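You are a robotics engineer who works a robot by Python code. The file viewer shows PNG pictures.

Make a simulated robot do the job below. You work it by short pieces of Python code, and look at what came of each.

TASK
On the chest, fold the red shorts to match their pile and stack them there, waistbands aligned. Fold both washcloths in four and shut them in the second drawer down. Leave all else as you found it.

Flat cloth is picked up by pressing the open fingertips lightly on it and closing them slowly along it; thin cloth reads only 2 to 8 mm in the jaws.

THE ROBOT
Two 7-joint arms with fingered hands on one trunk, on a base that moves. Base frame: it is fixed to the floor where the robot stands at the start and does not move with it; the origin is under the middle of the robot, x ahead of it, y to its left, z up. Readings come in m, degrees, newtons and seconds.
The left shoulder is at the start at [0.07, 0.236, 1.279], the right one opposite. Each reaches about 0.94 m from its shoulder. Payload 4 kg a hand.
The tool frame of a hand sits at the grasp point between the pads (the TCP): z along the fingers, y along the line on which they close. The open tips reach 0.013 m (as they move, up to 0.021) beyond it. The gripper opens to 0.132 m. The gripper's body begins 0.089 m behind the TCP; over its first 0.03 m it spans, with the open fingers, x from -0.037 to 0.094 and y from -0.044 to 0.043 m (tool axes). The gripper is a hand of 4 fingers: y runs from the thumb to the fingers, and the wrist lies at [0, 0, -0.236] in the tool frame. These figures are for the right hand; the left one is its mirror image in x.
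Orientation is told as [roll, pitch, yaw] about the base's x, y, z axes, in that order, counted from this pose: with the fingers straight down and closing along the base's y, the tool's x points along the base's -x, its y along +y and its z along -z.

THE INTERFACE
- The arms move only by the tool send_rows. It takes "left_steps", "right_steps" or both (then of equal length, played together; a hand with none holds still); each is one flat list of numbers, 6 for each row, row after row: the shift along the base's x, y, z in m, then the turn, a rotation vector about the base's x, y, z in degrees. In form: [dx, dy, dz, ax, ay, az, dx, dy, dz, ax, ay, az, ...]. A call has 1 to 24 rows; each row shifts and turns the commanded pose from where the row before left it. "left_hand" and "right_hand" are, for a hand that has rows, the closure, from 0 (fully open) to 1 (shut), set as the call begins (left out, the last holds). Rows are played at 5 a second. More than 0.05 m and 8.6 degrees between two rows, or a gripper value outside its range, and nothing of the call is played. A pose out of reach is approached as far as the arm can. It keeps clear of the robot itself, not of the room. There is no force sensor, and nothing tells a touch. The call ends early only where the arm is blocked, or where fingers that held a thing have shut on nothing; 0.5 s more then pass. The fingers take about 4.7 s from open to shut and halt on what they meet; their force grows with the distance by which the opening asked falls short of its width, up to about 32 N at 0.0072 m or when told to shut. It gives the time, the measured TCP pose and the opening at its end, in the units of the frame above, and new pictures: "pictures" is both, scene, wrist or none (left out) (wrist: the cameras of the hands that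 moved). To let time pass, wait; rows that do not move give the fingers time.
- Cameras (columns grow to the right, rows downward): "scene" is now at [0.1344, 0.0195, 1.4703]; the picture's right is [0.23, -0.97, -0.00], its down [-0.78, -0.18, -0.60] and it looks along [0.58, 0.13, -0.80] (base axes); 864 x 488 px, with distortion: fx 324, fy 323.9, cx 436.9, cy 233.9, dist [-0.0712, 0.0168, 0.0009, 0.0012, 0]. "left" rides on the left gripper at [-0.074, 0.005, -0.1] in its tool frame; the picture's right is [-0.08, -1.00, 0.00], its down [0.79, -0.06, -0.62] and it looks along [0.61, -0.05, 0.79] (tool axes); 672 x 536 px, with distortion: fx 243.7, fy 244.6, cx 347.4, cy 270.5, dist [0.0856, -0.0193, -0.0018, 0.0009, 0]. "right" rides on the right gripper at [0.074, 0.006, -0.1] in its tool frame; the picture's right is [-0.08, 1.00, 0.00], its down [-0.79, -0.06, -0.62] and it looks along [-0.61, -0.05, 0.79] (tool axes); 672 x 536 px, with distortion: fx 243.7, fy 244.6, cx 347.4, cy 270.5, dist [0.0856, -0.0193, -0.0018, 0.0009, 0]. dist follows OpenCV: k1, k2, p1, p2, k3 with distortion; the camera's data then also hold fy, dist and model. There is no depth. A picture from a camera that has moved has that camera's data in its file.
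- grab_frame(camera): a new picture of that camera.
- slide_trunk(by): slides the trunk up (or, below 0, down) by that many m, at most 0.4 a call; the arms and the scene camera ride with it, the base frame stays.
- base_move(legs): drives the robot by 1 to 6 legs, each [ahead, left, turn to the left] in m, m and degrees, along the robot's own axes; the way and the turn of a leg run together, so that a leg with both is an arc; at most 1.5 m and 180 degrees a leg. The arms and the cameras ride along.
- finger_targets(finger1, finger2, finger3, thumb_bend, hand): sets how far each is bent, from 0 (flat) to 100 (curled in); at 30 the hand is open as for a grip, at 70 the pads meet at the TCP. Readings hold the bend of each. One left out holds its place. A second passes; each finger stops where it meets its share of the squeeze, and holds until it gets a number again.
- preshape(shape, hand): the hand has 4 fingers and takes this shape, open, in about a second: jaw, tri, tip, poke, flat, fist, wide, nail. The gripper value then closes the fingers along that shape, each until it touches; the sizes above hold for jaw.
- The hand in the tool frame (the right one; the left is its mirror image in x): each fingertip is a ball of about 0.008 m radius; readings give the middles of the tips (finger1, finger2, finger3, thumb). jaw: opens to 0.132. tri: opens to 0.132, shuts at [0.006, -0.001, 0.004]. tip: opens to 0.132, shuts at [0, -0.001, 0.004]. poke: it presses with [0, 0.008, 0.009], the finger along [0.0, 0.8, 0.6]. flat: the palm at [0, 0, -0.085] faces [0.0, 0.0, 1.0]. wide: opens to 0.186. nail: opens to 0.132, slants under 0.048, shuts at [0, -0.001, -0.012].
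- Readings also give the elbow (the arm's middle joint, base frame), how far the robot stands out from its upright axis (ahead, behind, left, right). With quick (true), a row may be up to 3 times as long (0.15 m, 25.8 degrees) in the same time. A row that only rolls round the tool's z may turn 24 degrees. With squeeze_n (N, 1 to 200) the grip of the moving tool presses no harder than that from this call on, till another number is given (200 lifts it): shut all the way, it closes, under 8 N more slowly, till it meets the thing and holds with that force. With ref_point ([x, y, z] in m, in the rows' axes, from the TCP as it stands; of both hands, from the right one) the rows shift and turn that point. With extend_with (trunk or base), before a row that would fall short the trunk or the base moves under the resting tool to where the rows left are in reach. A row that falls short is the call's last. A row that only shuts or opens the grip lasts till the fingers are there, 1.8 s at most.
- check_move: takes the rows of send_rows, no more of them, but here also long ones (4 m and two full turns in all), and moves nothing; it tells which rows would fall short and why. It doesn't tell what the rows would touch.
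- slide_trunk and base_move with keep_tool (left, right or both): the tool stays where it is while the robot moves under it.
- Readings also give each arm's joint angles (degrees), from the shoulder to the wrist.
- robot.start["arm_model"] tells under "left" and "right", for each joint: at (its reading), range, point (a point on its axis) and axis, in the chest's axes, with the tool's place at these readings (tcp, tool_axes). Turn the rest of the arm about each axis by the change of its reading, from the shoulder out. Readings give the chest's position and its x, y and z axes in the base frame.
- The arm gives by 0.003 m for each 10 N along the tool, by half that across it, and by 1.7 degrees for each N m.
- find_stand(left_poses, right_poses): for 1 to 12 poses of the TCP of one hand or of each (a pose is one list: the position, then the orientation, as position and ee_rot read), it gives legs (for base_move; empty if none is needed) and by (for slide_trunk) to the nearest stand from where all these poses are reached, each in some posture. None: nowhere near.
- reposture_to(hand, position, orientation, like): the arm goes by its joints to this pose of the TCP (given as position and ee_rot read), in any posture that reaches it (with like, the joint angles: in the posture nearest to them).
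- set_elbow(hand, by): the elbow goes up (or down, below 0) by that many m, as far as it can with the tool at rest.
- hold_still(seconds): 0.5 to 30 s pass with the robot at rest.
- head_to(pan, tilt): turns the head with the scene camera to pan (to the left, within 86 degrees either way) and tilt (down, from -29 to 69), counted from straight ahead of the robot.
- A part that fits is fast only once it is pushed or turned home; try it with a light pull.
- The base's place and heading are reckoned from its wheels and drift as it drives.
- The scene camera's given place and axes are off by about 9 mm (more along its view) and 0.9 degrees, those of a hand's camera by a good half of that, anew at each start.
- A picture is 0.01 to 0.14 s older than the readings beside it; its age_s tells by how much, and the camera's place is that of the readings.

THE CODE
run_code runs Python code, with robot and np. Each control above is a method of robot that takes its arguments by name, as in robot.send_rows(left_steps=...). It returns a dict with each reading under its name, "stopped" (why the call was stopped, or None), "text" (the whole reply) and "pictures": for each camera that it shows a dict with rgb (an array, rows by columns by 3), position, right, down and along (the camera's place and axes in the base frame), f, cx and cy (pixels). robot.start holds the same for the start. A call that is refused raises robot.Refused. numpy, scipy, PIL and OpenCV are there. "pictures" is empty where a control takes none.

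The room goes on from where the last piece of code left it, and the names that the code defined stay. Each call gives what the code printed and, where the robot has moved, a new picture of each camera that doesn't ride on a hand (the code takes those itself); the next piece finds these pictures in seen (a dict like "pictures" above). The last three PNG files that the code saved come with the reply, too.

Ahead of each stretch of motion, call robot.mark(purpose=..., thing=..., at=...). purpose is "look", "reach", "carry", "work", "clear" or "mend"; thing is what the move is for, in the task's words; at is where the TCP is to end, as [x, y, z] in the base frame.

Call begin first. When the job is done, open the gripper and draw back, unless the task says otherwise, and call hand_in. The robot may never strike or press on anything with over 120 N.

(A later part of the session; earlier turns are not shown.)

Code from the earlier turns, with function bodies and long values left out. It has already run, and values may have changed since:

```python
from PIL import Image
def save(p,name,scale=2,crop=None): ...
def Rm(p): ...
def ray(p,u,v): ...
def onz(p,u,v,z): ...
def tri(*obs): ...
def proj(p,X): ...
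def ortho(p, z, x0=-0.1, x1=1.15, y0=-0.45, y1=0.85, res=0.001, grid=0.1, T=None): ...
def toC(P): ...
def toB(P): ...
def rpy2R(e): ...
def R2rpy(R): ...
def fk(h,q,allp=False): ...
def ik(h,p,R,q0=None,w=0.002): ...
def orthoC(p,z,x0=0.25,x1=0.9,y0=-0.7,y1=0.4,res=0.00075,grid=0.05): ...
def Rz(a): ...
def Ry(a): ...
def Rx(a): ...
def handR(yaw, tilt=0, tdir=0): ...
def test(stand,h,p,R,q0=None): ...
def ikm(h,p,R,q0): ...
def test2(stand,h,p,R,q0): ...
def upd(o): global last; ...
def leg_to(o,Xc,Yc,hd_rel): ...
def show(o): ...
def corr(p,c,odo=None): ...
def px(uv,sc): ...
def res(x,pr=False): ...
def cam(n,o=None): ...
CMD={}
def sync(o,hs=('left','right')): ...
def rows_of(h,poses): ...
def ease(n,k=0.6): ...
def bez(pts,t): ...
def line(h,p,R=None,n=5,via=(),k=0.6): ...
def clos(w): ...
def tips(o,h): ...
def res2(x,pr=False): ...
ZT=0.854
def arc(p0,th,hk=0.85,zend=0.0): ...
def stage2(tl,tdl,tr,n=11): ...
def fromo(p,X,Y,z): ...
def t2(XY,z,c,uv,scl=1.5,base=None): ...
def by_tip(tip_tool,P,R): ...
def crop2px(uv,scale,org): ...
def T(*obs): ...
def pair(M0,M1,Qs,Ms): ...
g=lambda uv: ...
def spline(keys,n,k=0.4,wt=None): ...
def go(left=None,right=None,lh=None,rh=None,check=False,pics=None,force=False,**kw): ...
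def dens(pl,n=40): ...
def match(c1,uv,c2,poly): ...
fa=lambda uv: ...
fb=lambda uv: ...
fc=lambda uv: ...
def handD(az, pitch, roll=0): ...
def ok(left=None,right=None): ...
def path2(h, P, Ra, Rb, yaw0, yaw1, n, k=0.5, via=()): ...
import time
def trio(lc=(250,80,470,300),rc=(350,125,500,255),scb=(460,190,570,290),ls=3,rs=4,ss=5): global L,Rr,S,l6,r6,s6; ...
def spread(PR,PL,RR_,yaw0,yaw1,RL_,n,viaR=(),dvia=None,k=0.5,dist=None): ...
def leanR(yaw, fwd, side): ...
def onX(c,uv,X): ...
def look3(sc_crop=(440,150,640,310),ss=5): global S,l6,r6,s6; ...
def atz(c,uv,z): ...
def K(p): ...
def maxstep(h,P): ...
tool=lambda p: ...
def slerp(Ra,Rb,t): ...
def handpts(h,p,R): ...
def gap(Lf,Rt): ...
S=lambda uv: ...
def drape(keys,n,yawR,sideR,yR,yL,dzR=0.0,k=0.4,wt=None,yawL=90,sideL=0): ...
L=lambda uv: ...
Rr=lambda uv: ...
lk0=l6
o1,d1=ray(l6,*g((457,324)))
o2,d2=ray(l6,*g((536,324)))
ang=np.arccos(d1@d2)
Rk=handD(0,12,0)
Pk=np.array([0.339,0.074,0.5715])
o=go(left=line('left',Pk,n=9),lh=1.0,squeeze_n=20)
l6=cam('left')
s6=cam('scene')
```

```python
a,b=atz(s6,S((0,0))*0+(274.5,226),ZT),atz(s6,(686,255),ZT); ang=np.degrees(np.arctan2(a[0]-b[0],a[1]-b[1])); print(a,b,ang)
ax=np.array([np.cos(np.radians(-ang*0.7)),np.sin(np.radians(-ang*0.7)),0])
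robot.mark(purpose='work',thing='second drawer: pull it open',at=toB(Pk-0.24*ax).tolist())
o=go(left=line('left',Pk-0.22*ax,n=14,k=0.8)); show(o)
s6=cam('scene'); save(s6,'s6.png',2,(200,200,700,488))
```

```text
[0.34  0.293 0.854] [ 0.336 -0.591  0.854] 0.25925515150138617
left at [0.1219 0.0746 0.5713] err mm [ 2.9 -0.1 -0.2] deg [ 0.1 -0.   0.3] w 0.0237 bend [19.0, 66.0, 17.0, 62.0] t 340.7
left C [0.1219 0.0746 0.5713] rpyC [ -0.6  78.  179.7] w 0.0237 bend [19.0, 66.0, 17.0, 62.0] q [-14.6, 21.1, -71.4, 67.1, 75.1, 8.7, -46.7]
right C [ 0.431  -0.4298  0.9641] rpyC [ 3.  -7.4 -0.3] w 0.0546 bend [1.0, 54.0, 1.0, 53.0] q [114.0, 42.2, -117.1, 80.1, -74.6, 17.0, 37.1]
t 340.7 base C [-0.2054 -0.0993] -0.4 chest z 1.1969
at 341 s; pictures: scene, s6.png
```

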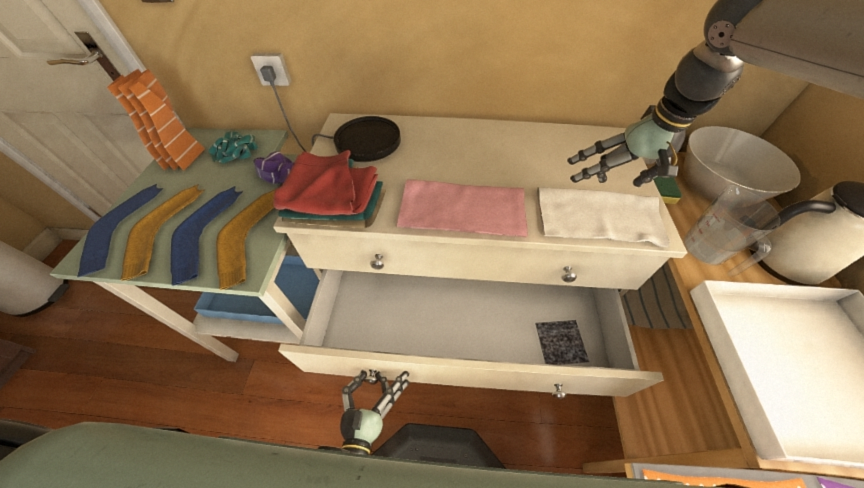

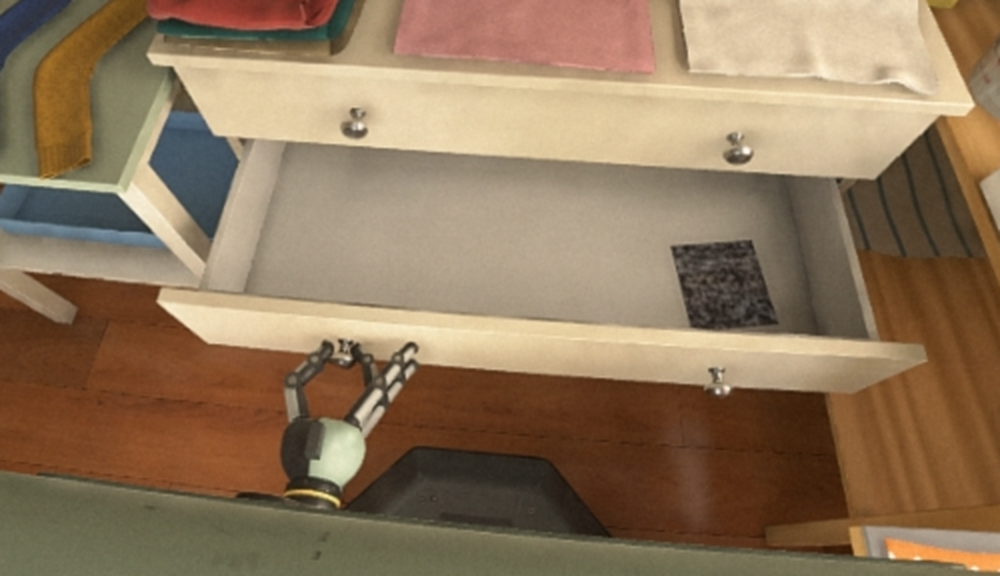

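```python
save(s6,'s6.png',4,(270,250,670,410)); S=lambda uv:crop2px(uv,2,(200,200))
print('front top',[onX(s6,S(q),0.14) for q in [(158,300),(925,362)]],[atz(s6,S(q),0.655) for q in [(158,300),(925,362),(162,287),(920,345)]])
for z in (0.60,0.62,0.64): print(z,[atz(s6,S(q),z) for q in [(255,141),(207,288),(832,180),(868,337)]])
for z in (0.48,0.49,0.50,0.51): print(z,[atz(s6,S(q),z) for q in [(288,142),(246,290),(783,177),(817,333)]],[atz(s6,S(q),z+0.004)[:2] for q in [(671,246),(752,240),(777,323),(691,328)]])
```

```text
front top [array([0.14 , 0.302, 0.623]), array([ 0.14 , -0.607,  0.623])] [array([0.131, 0.285, 0.655]), array([ 0.131, -0.586,  0.655]), array([0.147, 0.286, 0.655]), array([ 0.15 , -0.586,  0.655])]
0.6 [array([0.384, 0.256, 0.6  ]), array([0.167, 0.256, 0.6  ]), array([ 0.387, -0.567,  0.6  ]), array([ 0.172, -0.56 ,  0.6  ])]
0.62 [array([0.372, 0.247, 0.62 ]), array([0.161, 0.247, 0.62 ]), array([ 0.376, -0.555,  0.62 ]), array([ 0.166, -0.548,  0.62 ])]
0.64 [array([0.361, 0.238, 0.64 ]), array([0.155, 0.238, 0.64 ]), array([ 0.364, -0.543,  0.64 ]), array([ 0.16 , -0.537,  0.64 ])]
0.48 [array([0.455, 0.253, 0.48 ]), array([0.206, 0.252, 0.48 ]), array([ 0.456, -0.557,  0.48 ]), array([ 0.21 , -0.557,  0.48 ])] [array([ 0.323, -0.362]), array([ 0.341, -0.486]), array([ 0.219, -0.501]), array([ 0.204, -0.379])]
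0.49 [array([0.449, 0.249, 0.49 ]), array([0.203, 0.248, 0.49 ]), array([ 0.45 , -0.552,  0.49 ]), array([ 0.207, -0.552,  0.49 ])] [array([ 0.319, -0.359]), array([ 0.337, -0.481]), array([ 0.216, -0.496]), array([ 0.201, -0.376])]
0.5 [array([0.443, 0.245, 0.5  ]), array([0.2  , 0.244, 0.5  ]), array([ 0.444, -0.547,  0.5  ]), array([ 0.204, -0.547,  0.5  ])] [array([ 0.315, -0.356]), array([ 0.332, -0.477]), array([ 0.213, -0.492]), array([ 0.198, -0.373])]
0.51 [array([0.438, 0.241, 0.51 ]), array([0.197, 0.24 , 0.51 ]), array([ 0.438, -0.542,  0.51 ]), array([ 0.201, -0.542,  0.51 ])] [array([ 0.31 , -0.353]), array([ 0.328, -0.473]), array([ 0.21 , -0.488]), array([ 0.195, -0.37 ])]
at 341 s; pictures: s6.png
```

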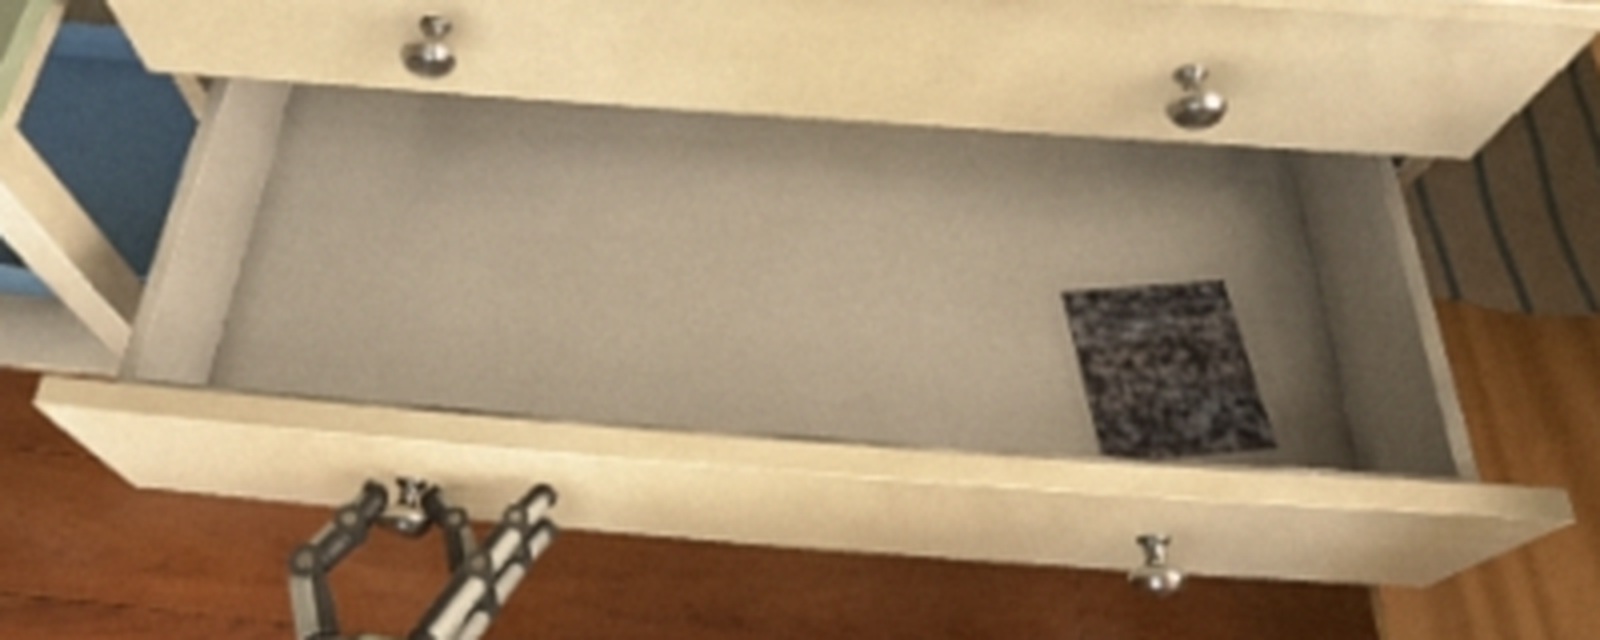

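```python
o=go(left=line('left',Pk-0.262*ax,n=6,k=0.8)); show(o)
```

```text
left at [0.0807 0.0746 0.5717] err mm [ 3.7 -0.2  0.2] deg [ 0.1 -0.1  0.4] w 0.0237 bend [19.0, 66.0, 17.0, 62.0] t 342.3
left C [0.0807 0.0746 0.5717] rpyC [ -0.7  78.1 179.7] w 0.0237 bend [19.0, 66.0, 17.0, 62.0] q [-23.6, 18.6, -60.9, 68.5, 70.8, 19.1, -50.1]
right C [ 0.431  -0.4298  0.9641] rpyC [ 3.  -7.4 -0.3] w 0.0546 bend [1.0, 54.0, 1.0, 53.0] q [114.0, 42.2, -117.1, 80.0, -74.6, 17.0, 37.1]
t 342.3 base C [-0.2054 -0.0993] -0.4 chest z 1.197
at 342 s; pictures: scene
```

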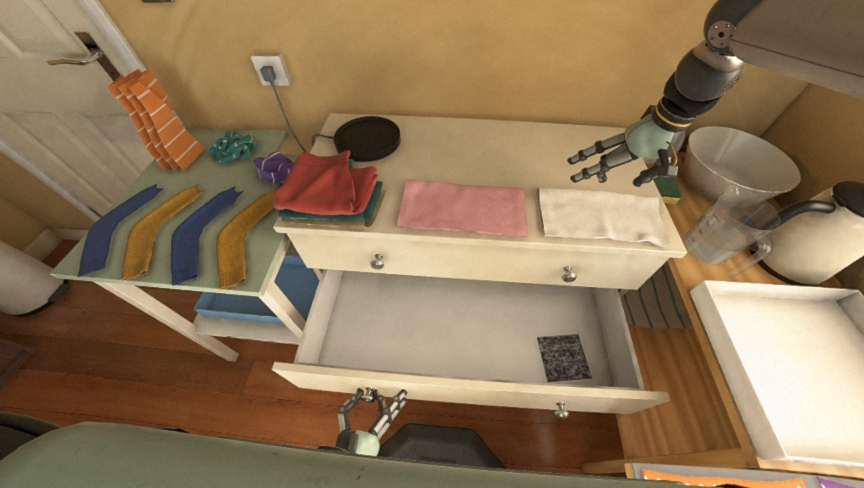

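```python
r6=cam('right'); s6=cam('scene')
a=orthoC(r6,ZT+0.007,0.32,0.56,-0.62,-0.22,0.0005); b=orthoC(s6,ZT+0.007,0.32,0.56,-0.62,-0.22,0.0005)
im=Image.new('RGB',(a.width,a.height*2)); im.paste(a,(0,0)); im.paste(b,(0,a.height)); im.save('o.png')
```

```text
at 342 s; pictures: o.png
```

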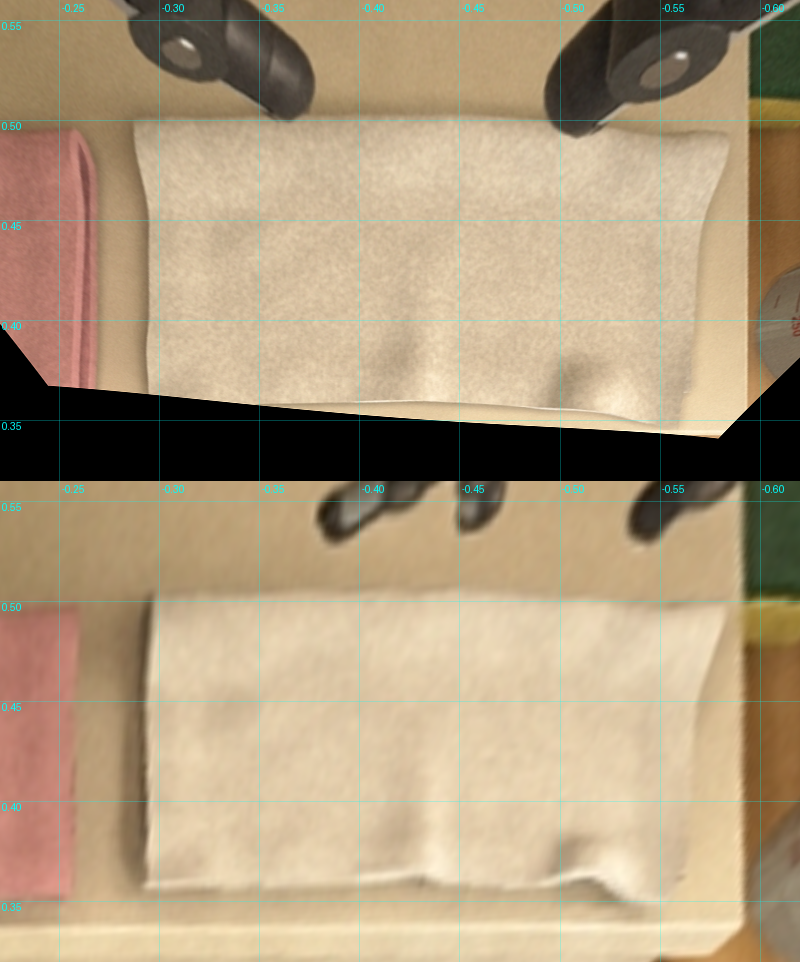

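```python
Rp=handR(0,2,60); Pp=np.array([0.434,-0.432,0.867])
p0,R_0=CMD['right']
Rt=line('right',Pp+[0,0,0.012],Rp,n=6,k=0.5)+[(Pp+[0,0,0.006],Rp),(Pp+[0,0,0.002],Rp),(Pp,Rp)]
robot.mark(purpose='reach',thing='white washcloth, middle',at=toB(Pp).tolist())
o=go(right=Rt,rh=clos(0.05)); print(tips(o,'right').round(4))
r6=cam('right'); save(r6,'r6.png',1.5)
```

```text
right at [ 0.4349 -0.4311  0.8695] err mm [0.9 0.9 2.5] deg [-0.3  0.  -0.1] w 0.05 bend [2.0, 55.0, 1.0, 55.0] t 344.7
[[ 0.4113 -0.3303  0.8827]
 [ 0.435  -0.3985  0.8655]
 [ 0.4586 -0.3284  0.8836]
 [ 0.4355 -0.4664  0.8644]]
at 345 s; pictures: scene, r6.png
```

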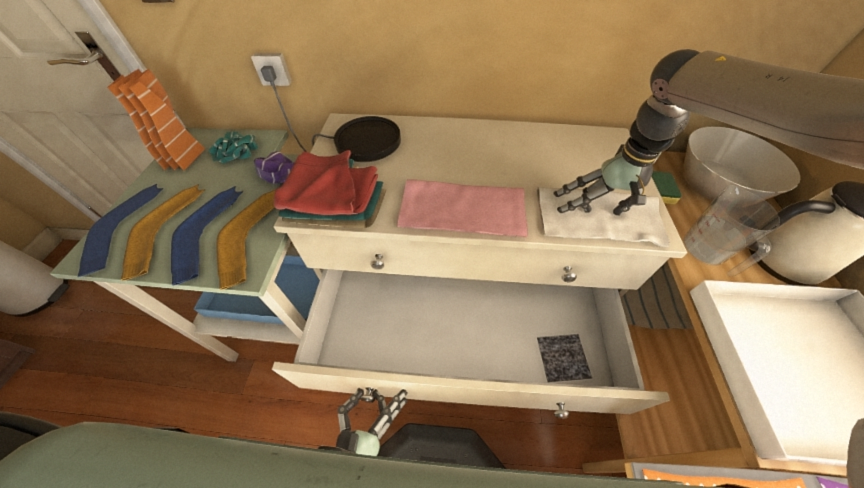

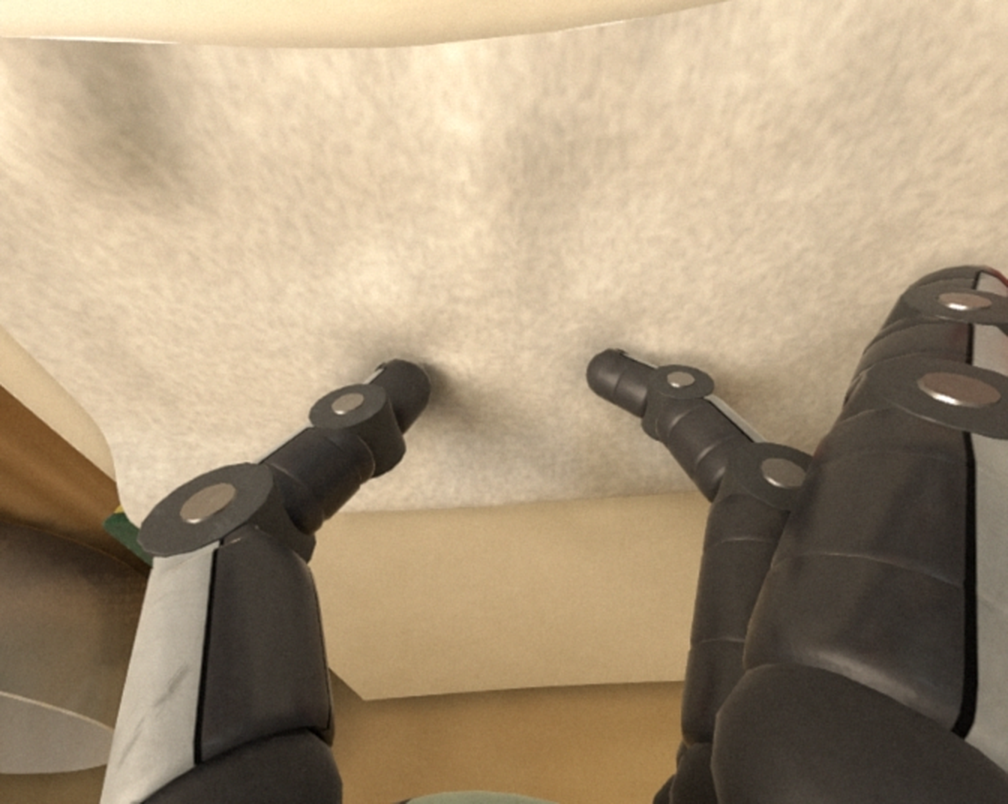

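```python
o=go(right=[(Pp,Rp)]*11,rh=1.0); show(o)
r6=cam('right'); save(r6,'r7.png',1.5)
robot.mark(purpose='work',thing='white washcloth: lift by its middle to fold it in four',at=toB([0.40,-0.432,1.03]).tolist())
o=go(right=line('right',Pp+[0,0,0.05],n=5,k=0.6))
look3((500,130,720,280),5)
```

```text
right at [ 0.4349 -0.4318  0.869 ] err mm [0.9 0.2 2. ] deg [-0.  -0.1  0. ] w 0.0078 bend [19.0, 70.0, 18.0, 67.0] t 349.2
left C [0.0802 0.0746 0.5717] rpyC [ -0.5  78.1 179.8] w 0.0237 bend [19.0, 66.0, 17.0, 62.0] q [-23.6, 18.6, -60.9, 68.5, 70.8, 19.1, -50.2]
right C [ 0.4349 -0.4318  0.869 ] rpyC [ 1.7 -1.1 -0. ] w 0.0078 bend [19.0, 70.0, 18.0, 67.0] q [102.9, 35.7, -119.4, 68.6, -71.3, 18.4, 33.0]
t 349.2 base C [-0.2053 -0.0992] -0.4 chest z 1.1972
right at [ 0.4348 -0.4318  0.9168] err mm [ 0.8  0.2 -0.2] deg [0.1 0.1 0.1] w 0.0078 bend [19.0, 70.0, 18.0, 67.0] t 350.8
at 351 s; pictures: scene, l6.png, r6.png, s6.png
```

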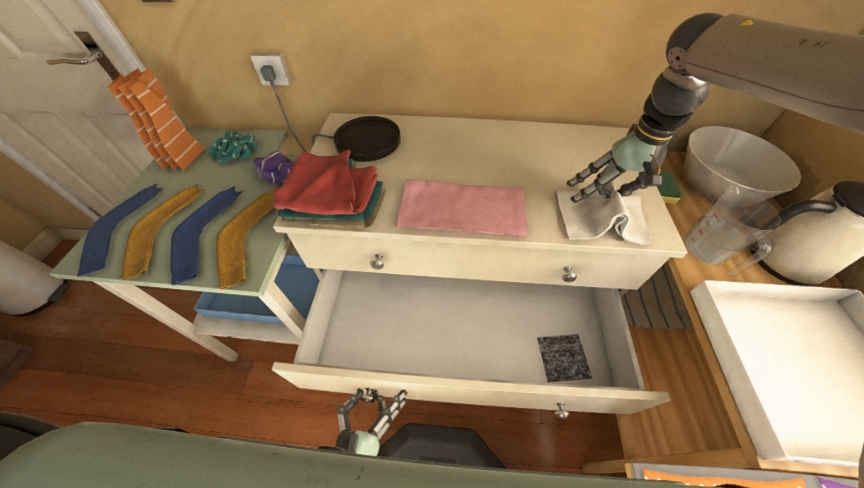

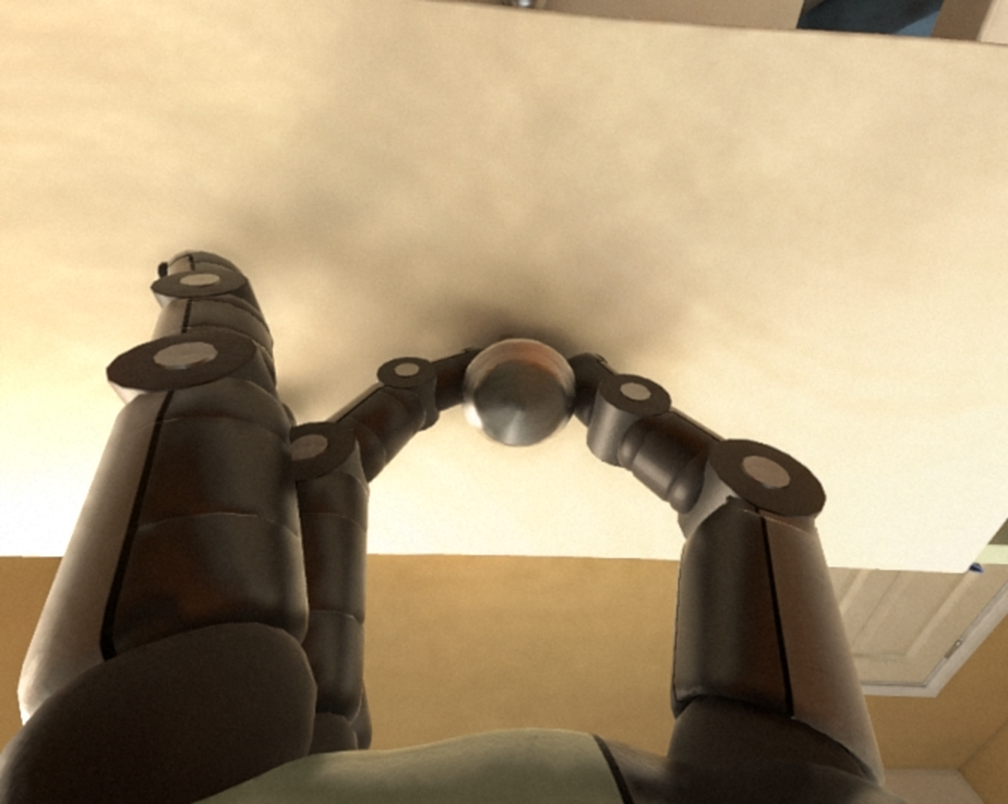

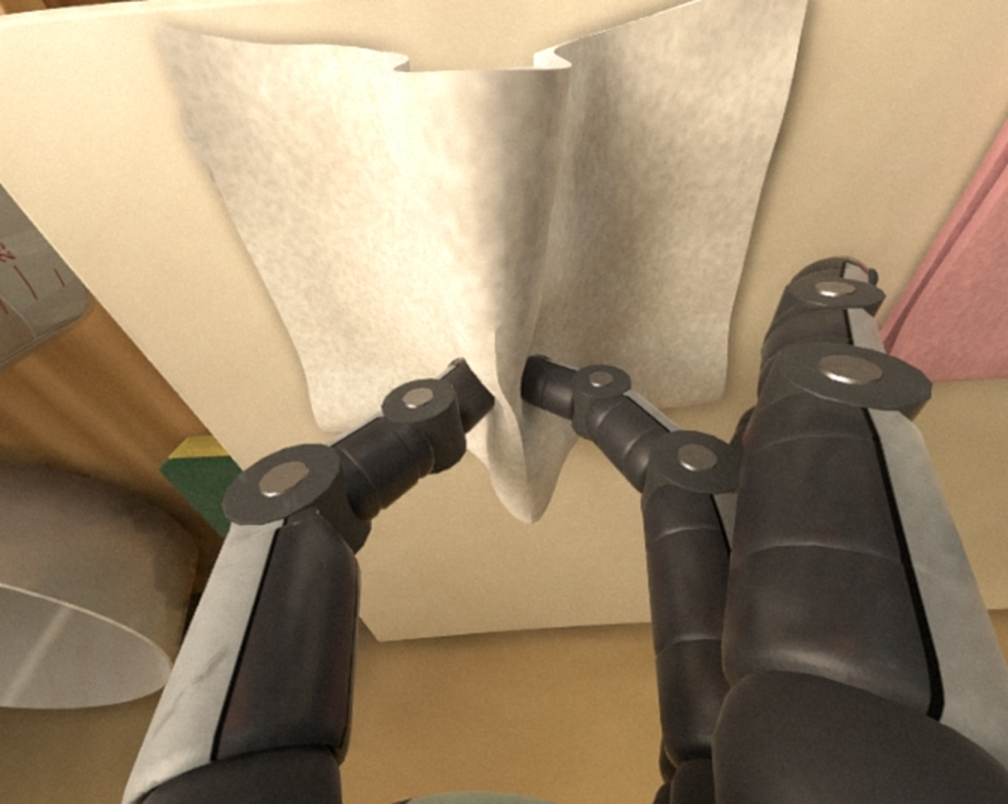

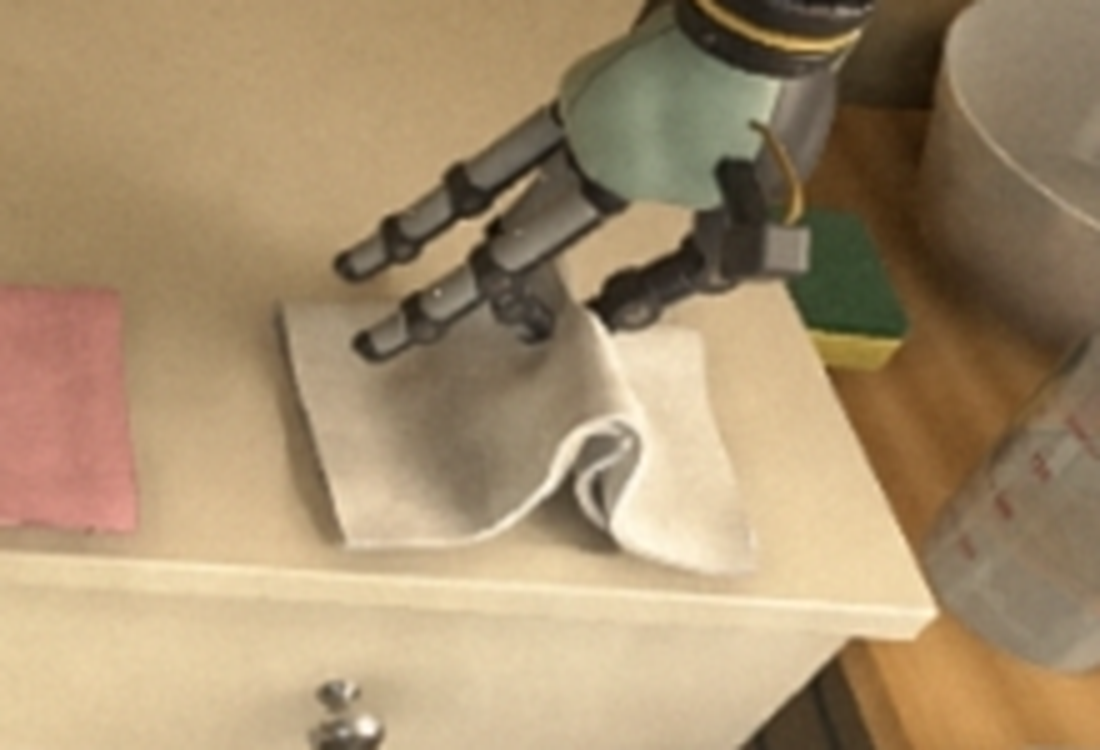

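```python
p0=CMD['right'][0]
keys=[p0,[0.432,-0.432,0.975],[0.415,-0.425,1.022],[0.35,-0.37,1.03],[0.275,-0.26,0.97],[0.245,-0.14,0.86]]
PP=spline(keys,20,0.7); tt=ease(20,0.7)
Rt=[(p,slerp(Rp,handR(0,8,80),t)) for p,t in zip(PP,tt)]
print(ok(right=Rt),maxstep('right',Rt))
robot.mark(purpose='carry',thing='white washcloth',at=toB([0.235,-0.06,0.52]).tolist())
o=go(right=Rt); show(o); time.sleep(1.0)
look3((380,180,620,400),4)
```

```text
every row is in reach [0.038 0.43 ]
right at [ 0.2457 -0.1405  0.8597] err mm [ 0.7 -0.5 -0.3] deg [ 0.   0.4 -0. ] w 0.0076 bend [19.0, 70.0, 18.0, 67.0] t 356.2
left C [0.08   0.0749 0.5716] rpyC [  -0.3   78.1 -179.9] w 0.0237 bend [19.0, 66.0, 16.0, 62.0] q [-23.7, 18.6, -60.9, 68.5, 70.8, 19.1, -50.1]
right C [ 0.2457 -0.1405  0.8597] rpyC [ 7.9 -1.  -0.1] w 0.0076 bend [19.0, 70.0, 18.0, 67.0] q [107.0, 21.7, -115.9, 114.5, -58.0, 5.4, 91.0]
t 356.2 base C [-0.2053 -0.0992] -0.4 chest z 1.1973
at 356 s; pictures: scene, l6.png, r6.png, s6.png
```

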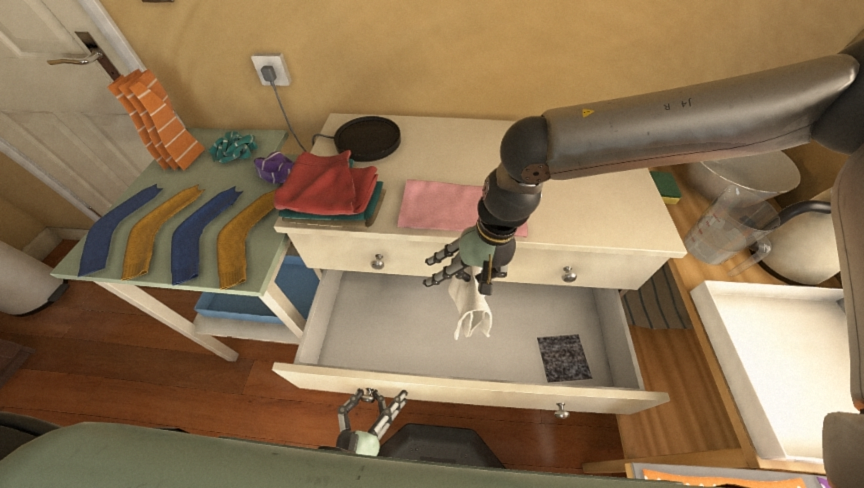

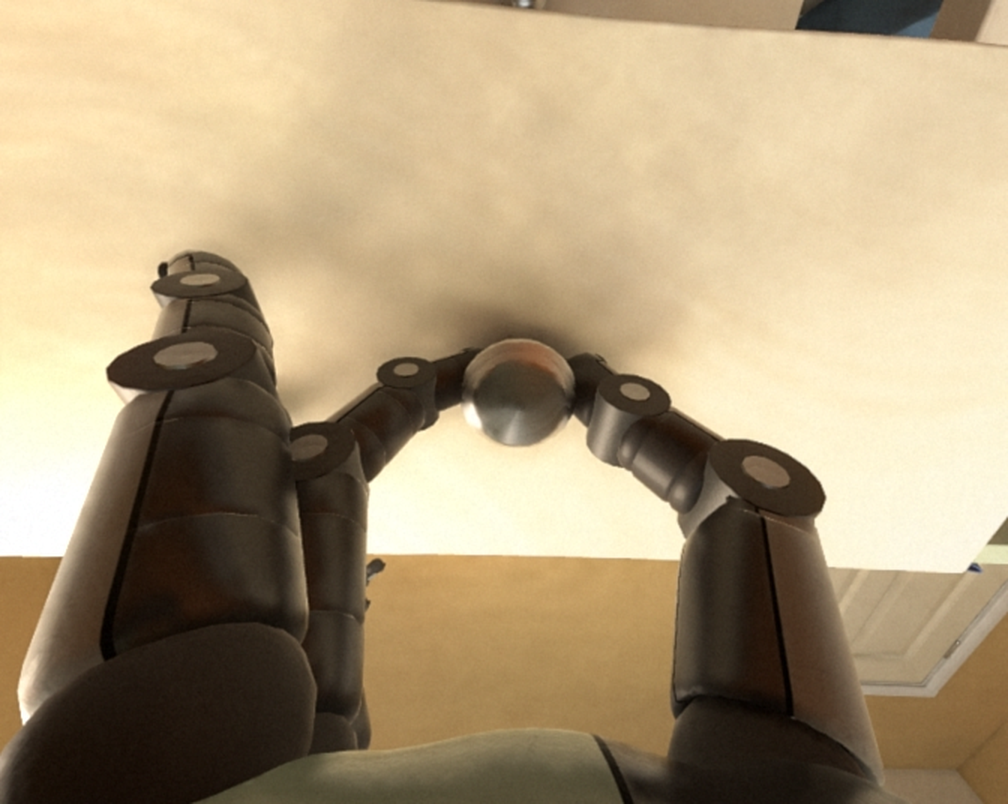

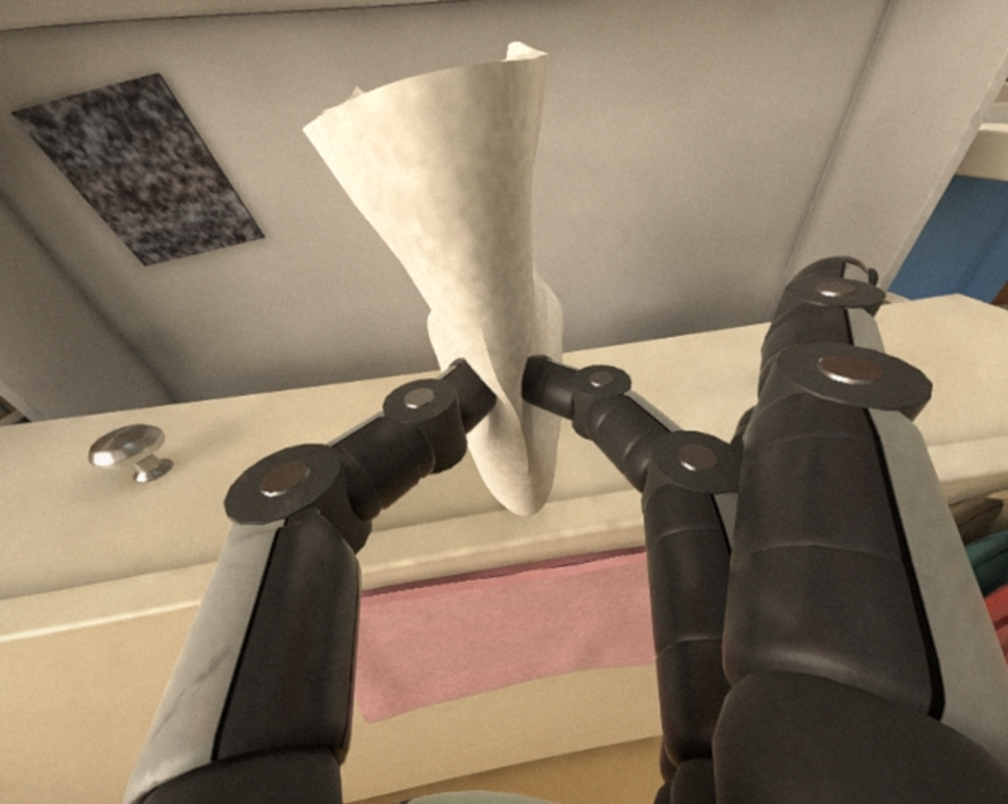

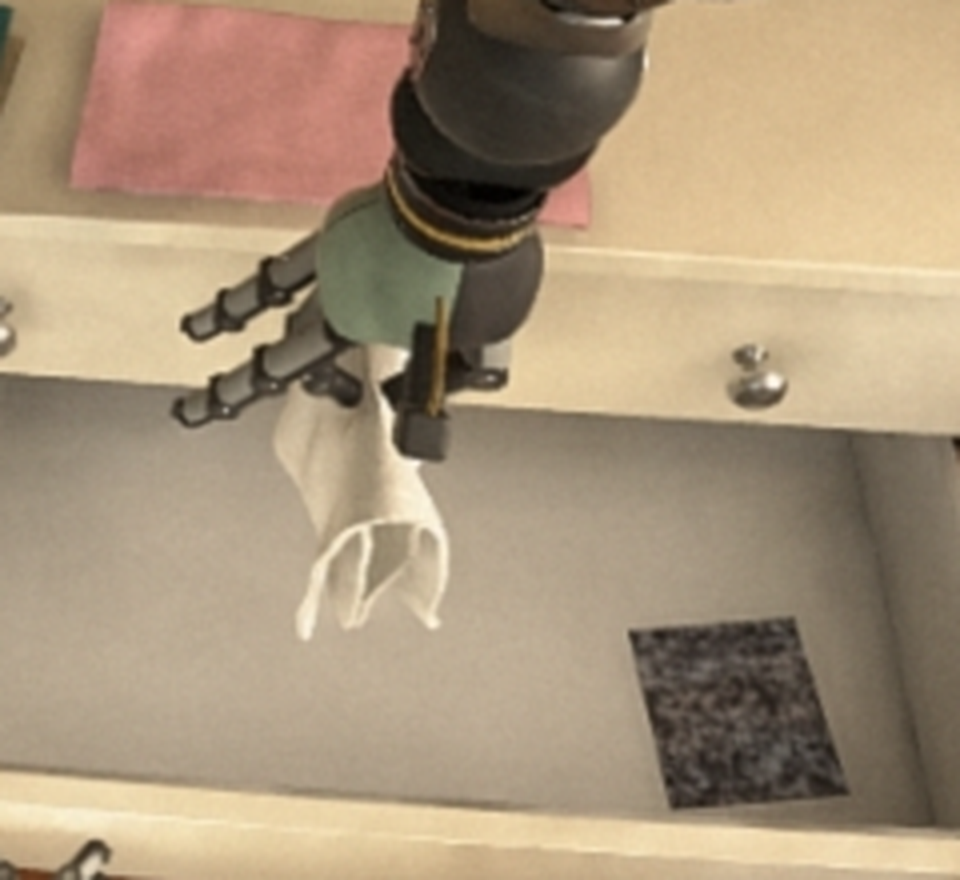

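```python
print([T((s6,S(a)),(r6,g(b))) for a,b in (((630,632),(263,237)),((794,617),(145,265)),((848,794),(12,113)),((671,808),(159,73)))])
print('corner L',T((s6,S((305,638))),(r6,g((515,43)))),'corner R',T((s6,S((435,628))),(r6,g((357,87)))))
S4=S
time.sleep(0.5); s6=cam('scene'); r6=cam('right')
save(s6,'s7.png',14,(440,265,505,348)); save(r6,'r7.png',5,(190,10,400,230))
```

```text
[(array([ 0.2685, -0.3556,  0.5089]), [0.0, 0.0]), (array([ 0.2852, -0.4727,  0.5121]), [0.0012, 0.0012]), (array([ 0.1664, -0.4893,  0.5113]), [0.0004, 0.0004]), (array([ 0.1497, -0.3697,  0.512 ]), [0.001, 0.001])]
corner L (array([ 0.1625, -0.1183,  0.7457]), [0.0015, 0.0015]) corner R (array([ 0.1717, -0.1839,  0.7469]), [0.0024, 0.0024])
at 356 s; pictures: s7.png, r7.png
```

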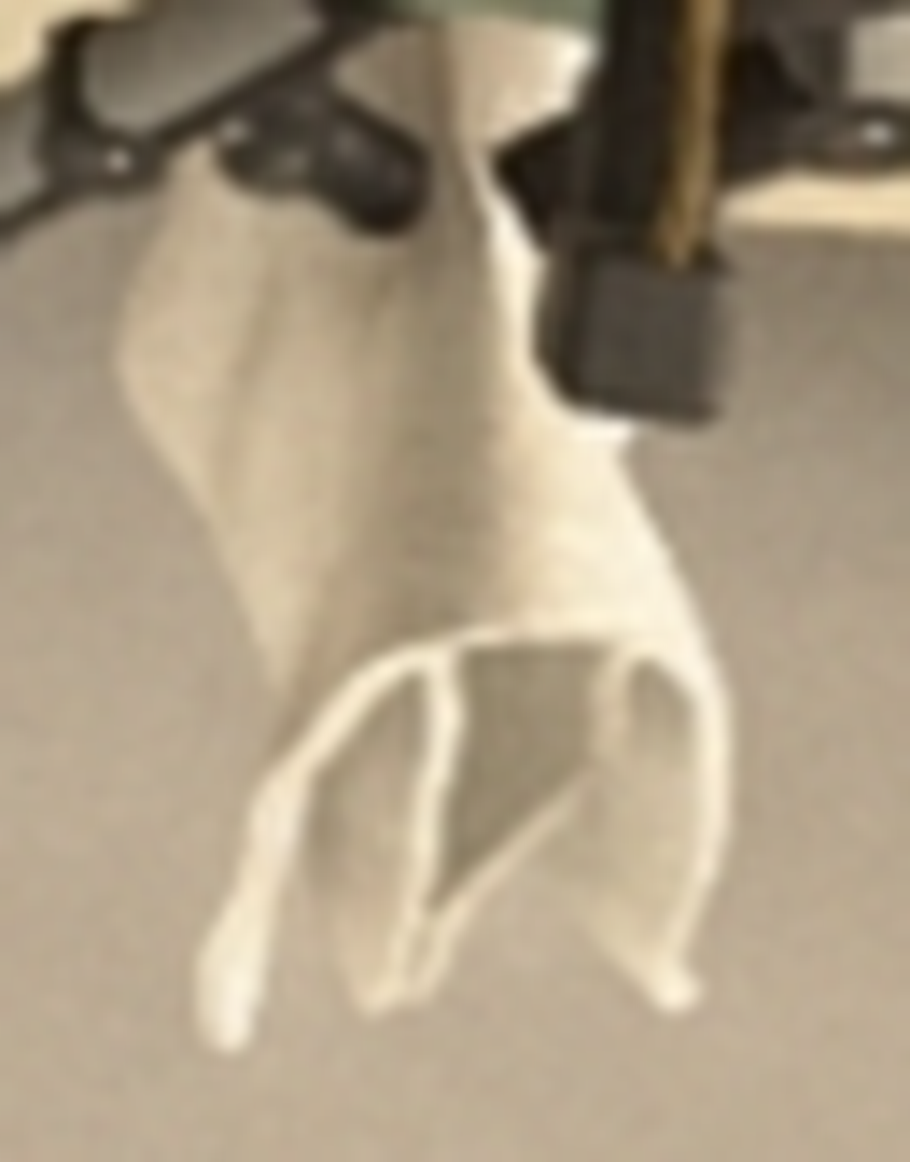

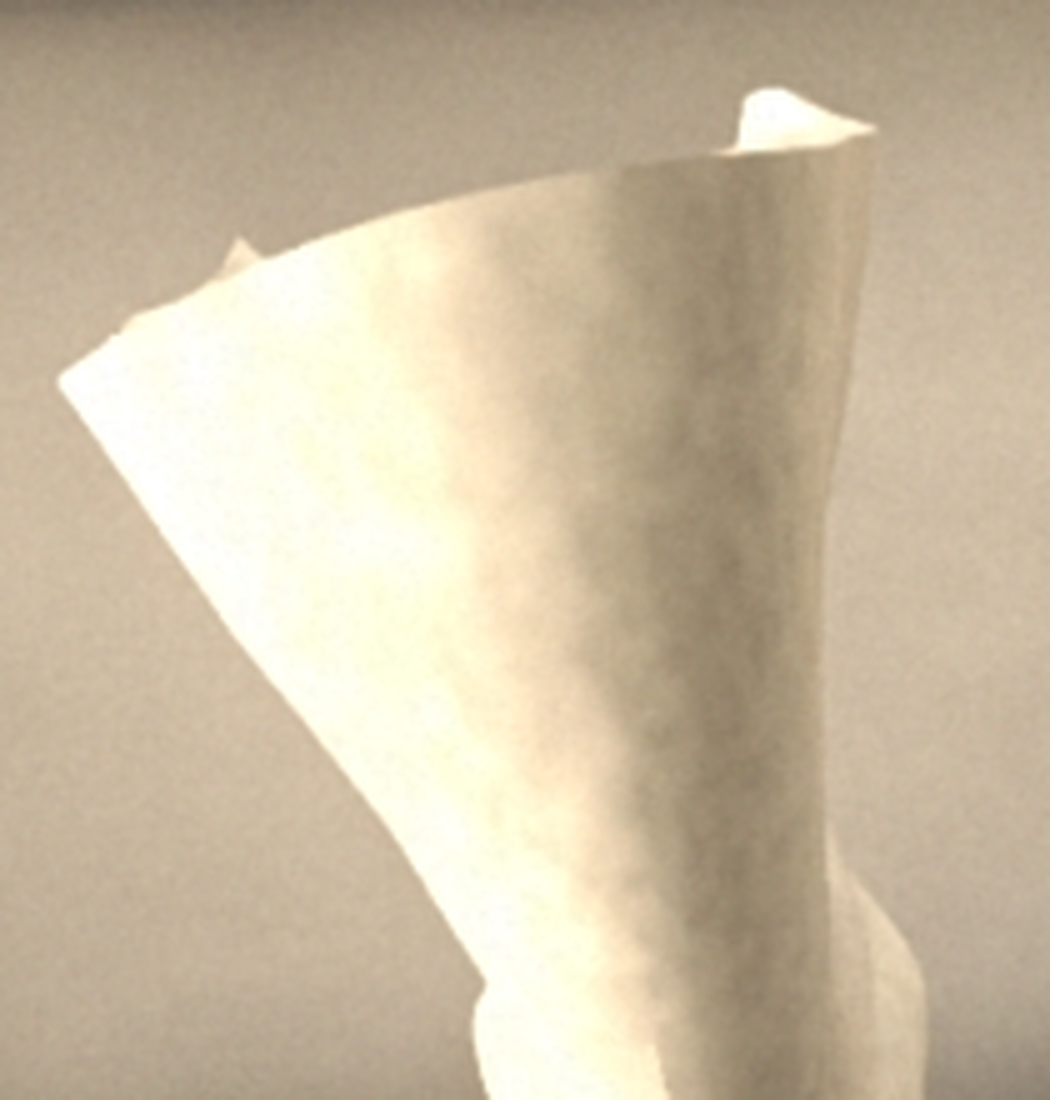

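```python
ZF=0.509
print('front junction',[atz(r6,g(q),ZF) for q in [(0,30),(200,15),(400,2)]],'left wall',[atz(r6,g(q),ZF) for q in [(885,15),(790,260)]])
def laypath(y0,y1,n,p0,R_0,X=0.235,pre=()):
    keys=[[*p0,0]]+[list(k) for k in pre]+[[X,y0,0.675,0.62],[X,y0-0.018,0.645,0.7],[X,y0-0.07,0.612,0.82],[X,y1+0.045,0.562,0.95],[X,y1,0.535,1.0]]
    return keys
keys=[[*CMD['right'][0],8],[0.238,-0.02,0.80,12],[0.235,0.11,0.735,18],[0.235,0.158,0.68,24]]
K1=spline(keys,12,0.7); A=[(k[:3],handR(0,k[3],90)) for k in K1]
keys=[[0.235,0.158,0.68,24],[0.235,0.150,0.650,26],[0.235,0.105,0.617,31],[0.235,0.04,0.572,37],[0.235,-0.02,0.536,40]]
K2=spline(keys,16,0.6); B=[(k[:3],handR(0,k[3],90)) for k in K2]
print(ok(right=A[1::2]+B),maxstep('right',A+B))
kn=np.array([0.333,0.074,0.75])
print(min(np.linalg.norm(handpts('right',*a)-kn,axis=1).min() for a in A+B))
```

```text
front junction [array([ 0.12 , -0.461,  0.509]), array([ 0.12 , -0.322,  0.509]), array([ 0.119, -0.174,  0.509])] left wall [array([0.158, 0.248, 0.509]), array([0.366, 0.249, 0.509])]
every row is in reach [0.042 2.2  ]
0.04512352714564861
at 356 s; pictures: scene
```

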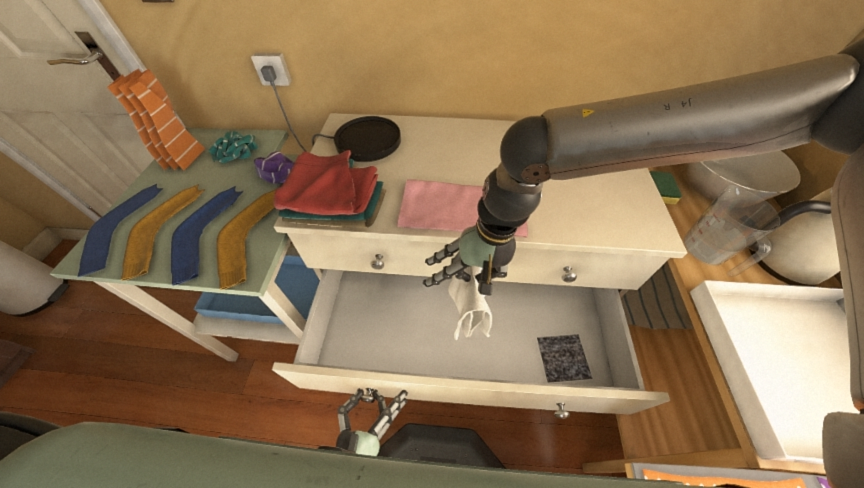

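```python
o=go(right=A); sA=cam('scene'); save(sA,'sA.png',5,(300,220,500,400))
o=go(right=B[:10]); sB=cam('scene'); save(sB,'sB.png',5,(300,220,500,400)); rB=cam('right'); save(rB,'r6.png',1.5)
```

```text
right at [0.2354 0.1564 0.6794] err mm [ 0.4 -1.6 -0.6] deg [-0.3  0.3  0.1] w 0.0076 bend [19.0, 69.0, 18.0, 67.0] t 360.0
right at [0.2351 0.0463 0.5777] err mm [ 0.1 -1.3  0.7] deg [-0.1  0.2 -0.2] w 0.0076 bend [19.0, 69.0, 18.0, 67.0] t 363.5
at 364 s; pictures: scene, sA.png, sB.png, r6.png
```

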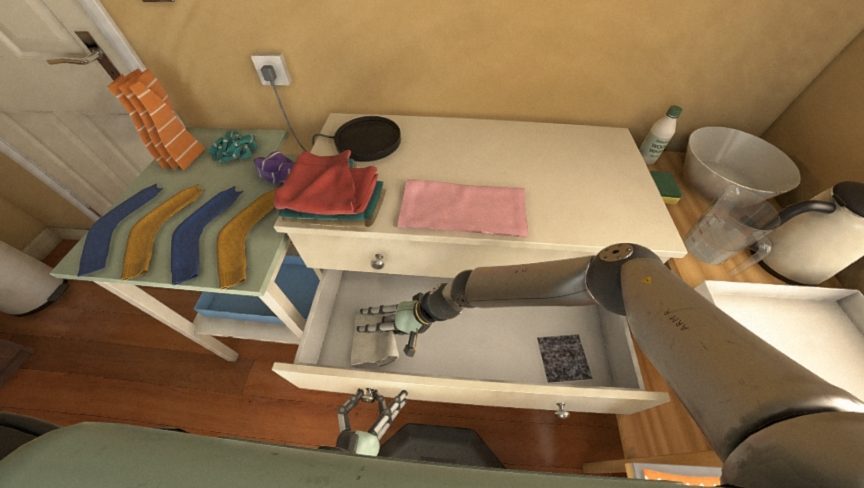

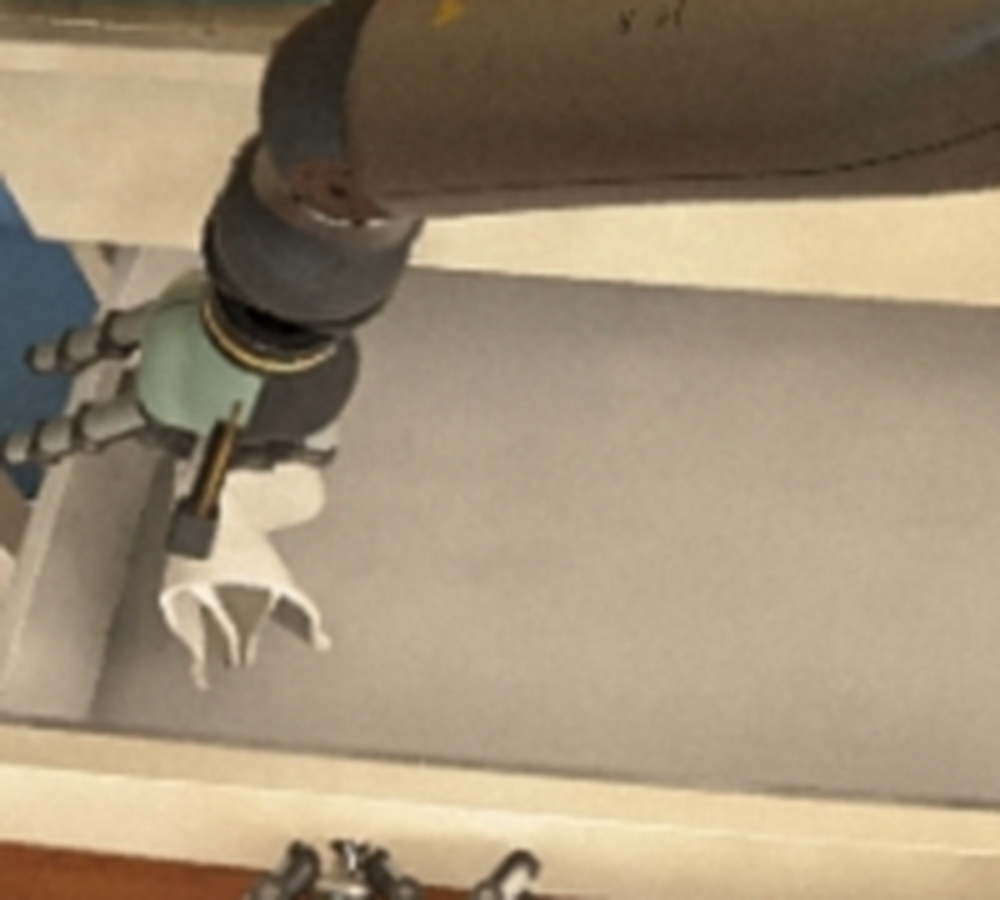

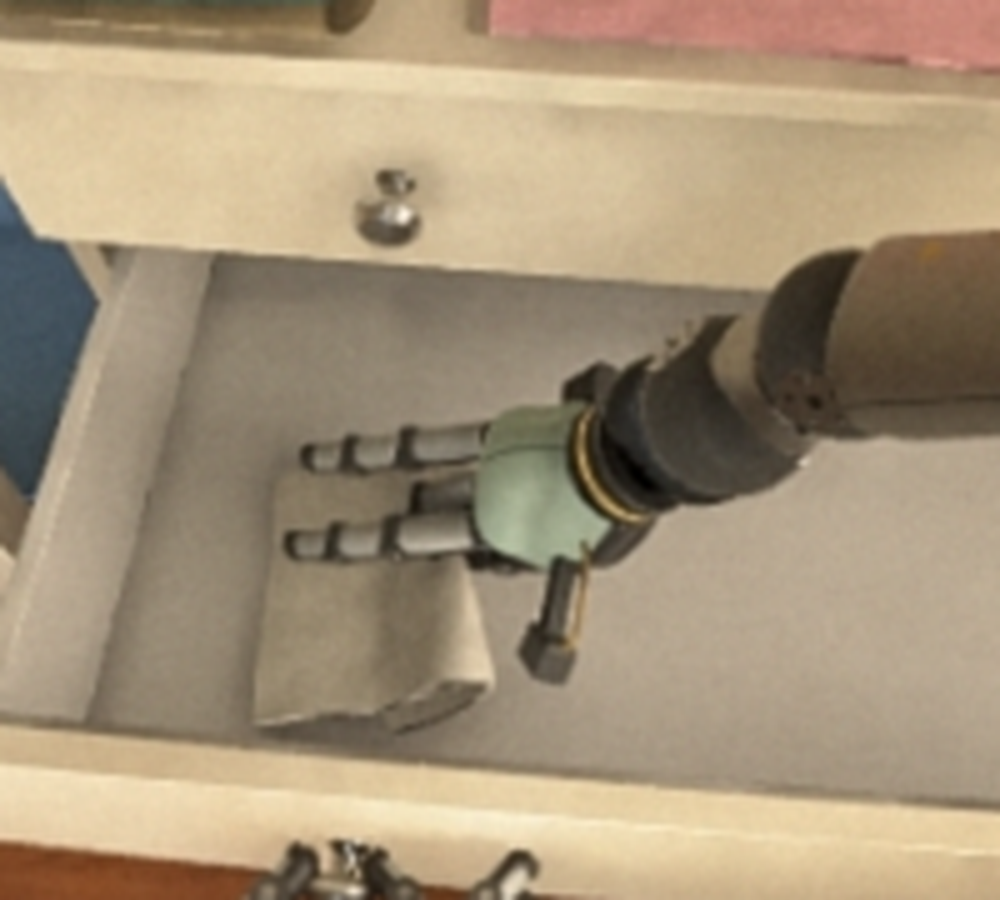

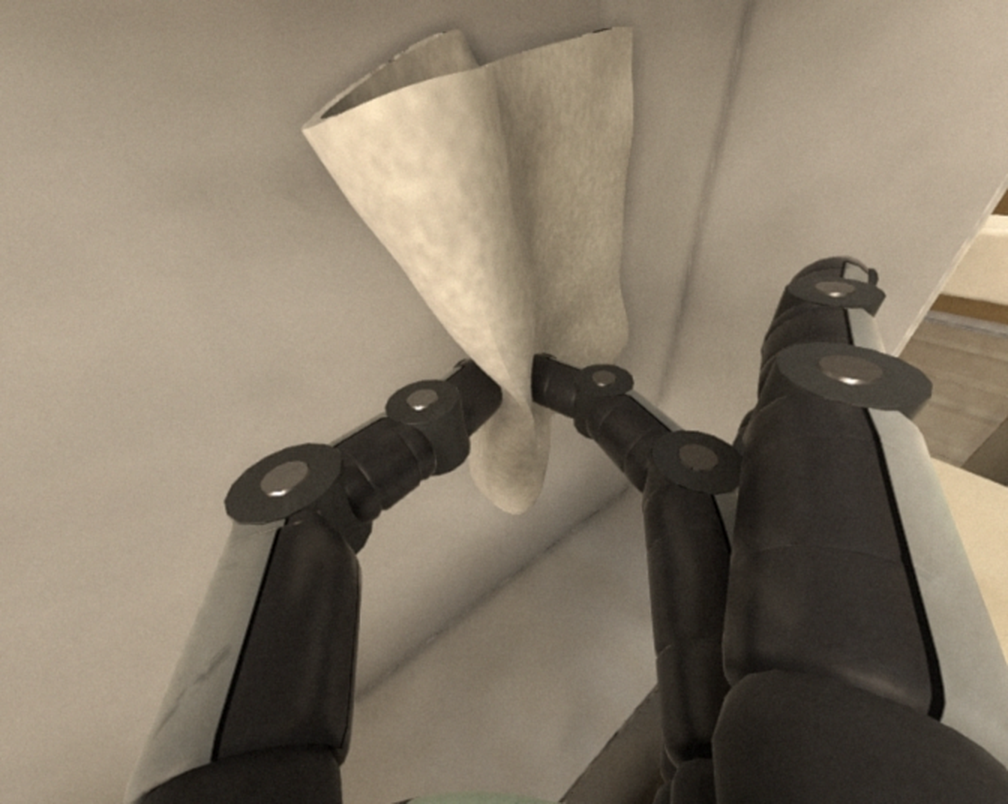

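```python
o=go(right=B[10:]); print(tips(o,'right').round(3))
look3((300,240,500,400),5)
```

```text
right at [ 0.2352 -0.0207  0.5359] err mm [ 0.2 -0.7 -0.1] deg [-0.1  0.3  0.1] w 0.0076 bend [19.0, 69.0, 17.0, 67.0] t 365.2
[[ 0.212  0.044  0.588]
 [ 0.235 -0.009  0.538]
 [ 0.259  0.045  0.59 ]
 [ 0.235 -0.028  0.528]]
at 365 s; pictures: scene, l6.png, r6.png, s6.png
```

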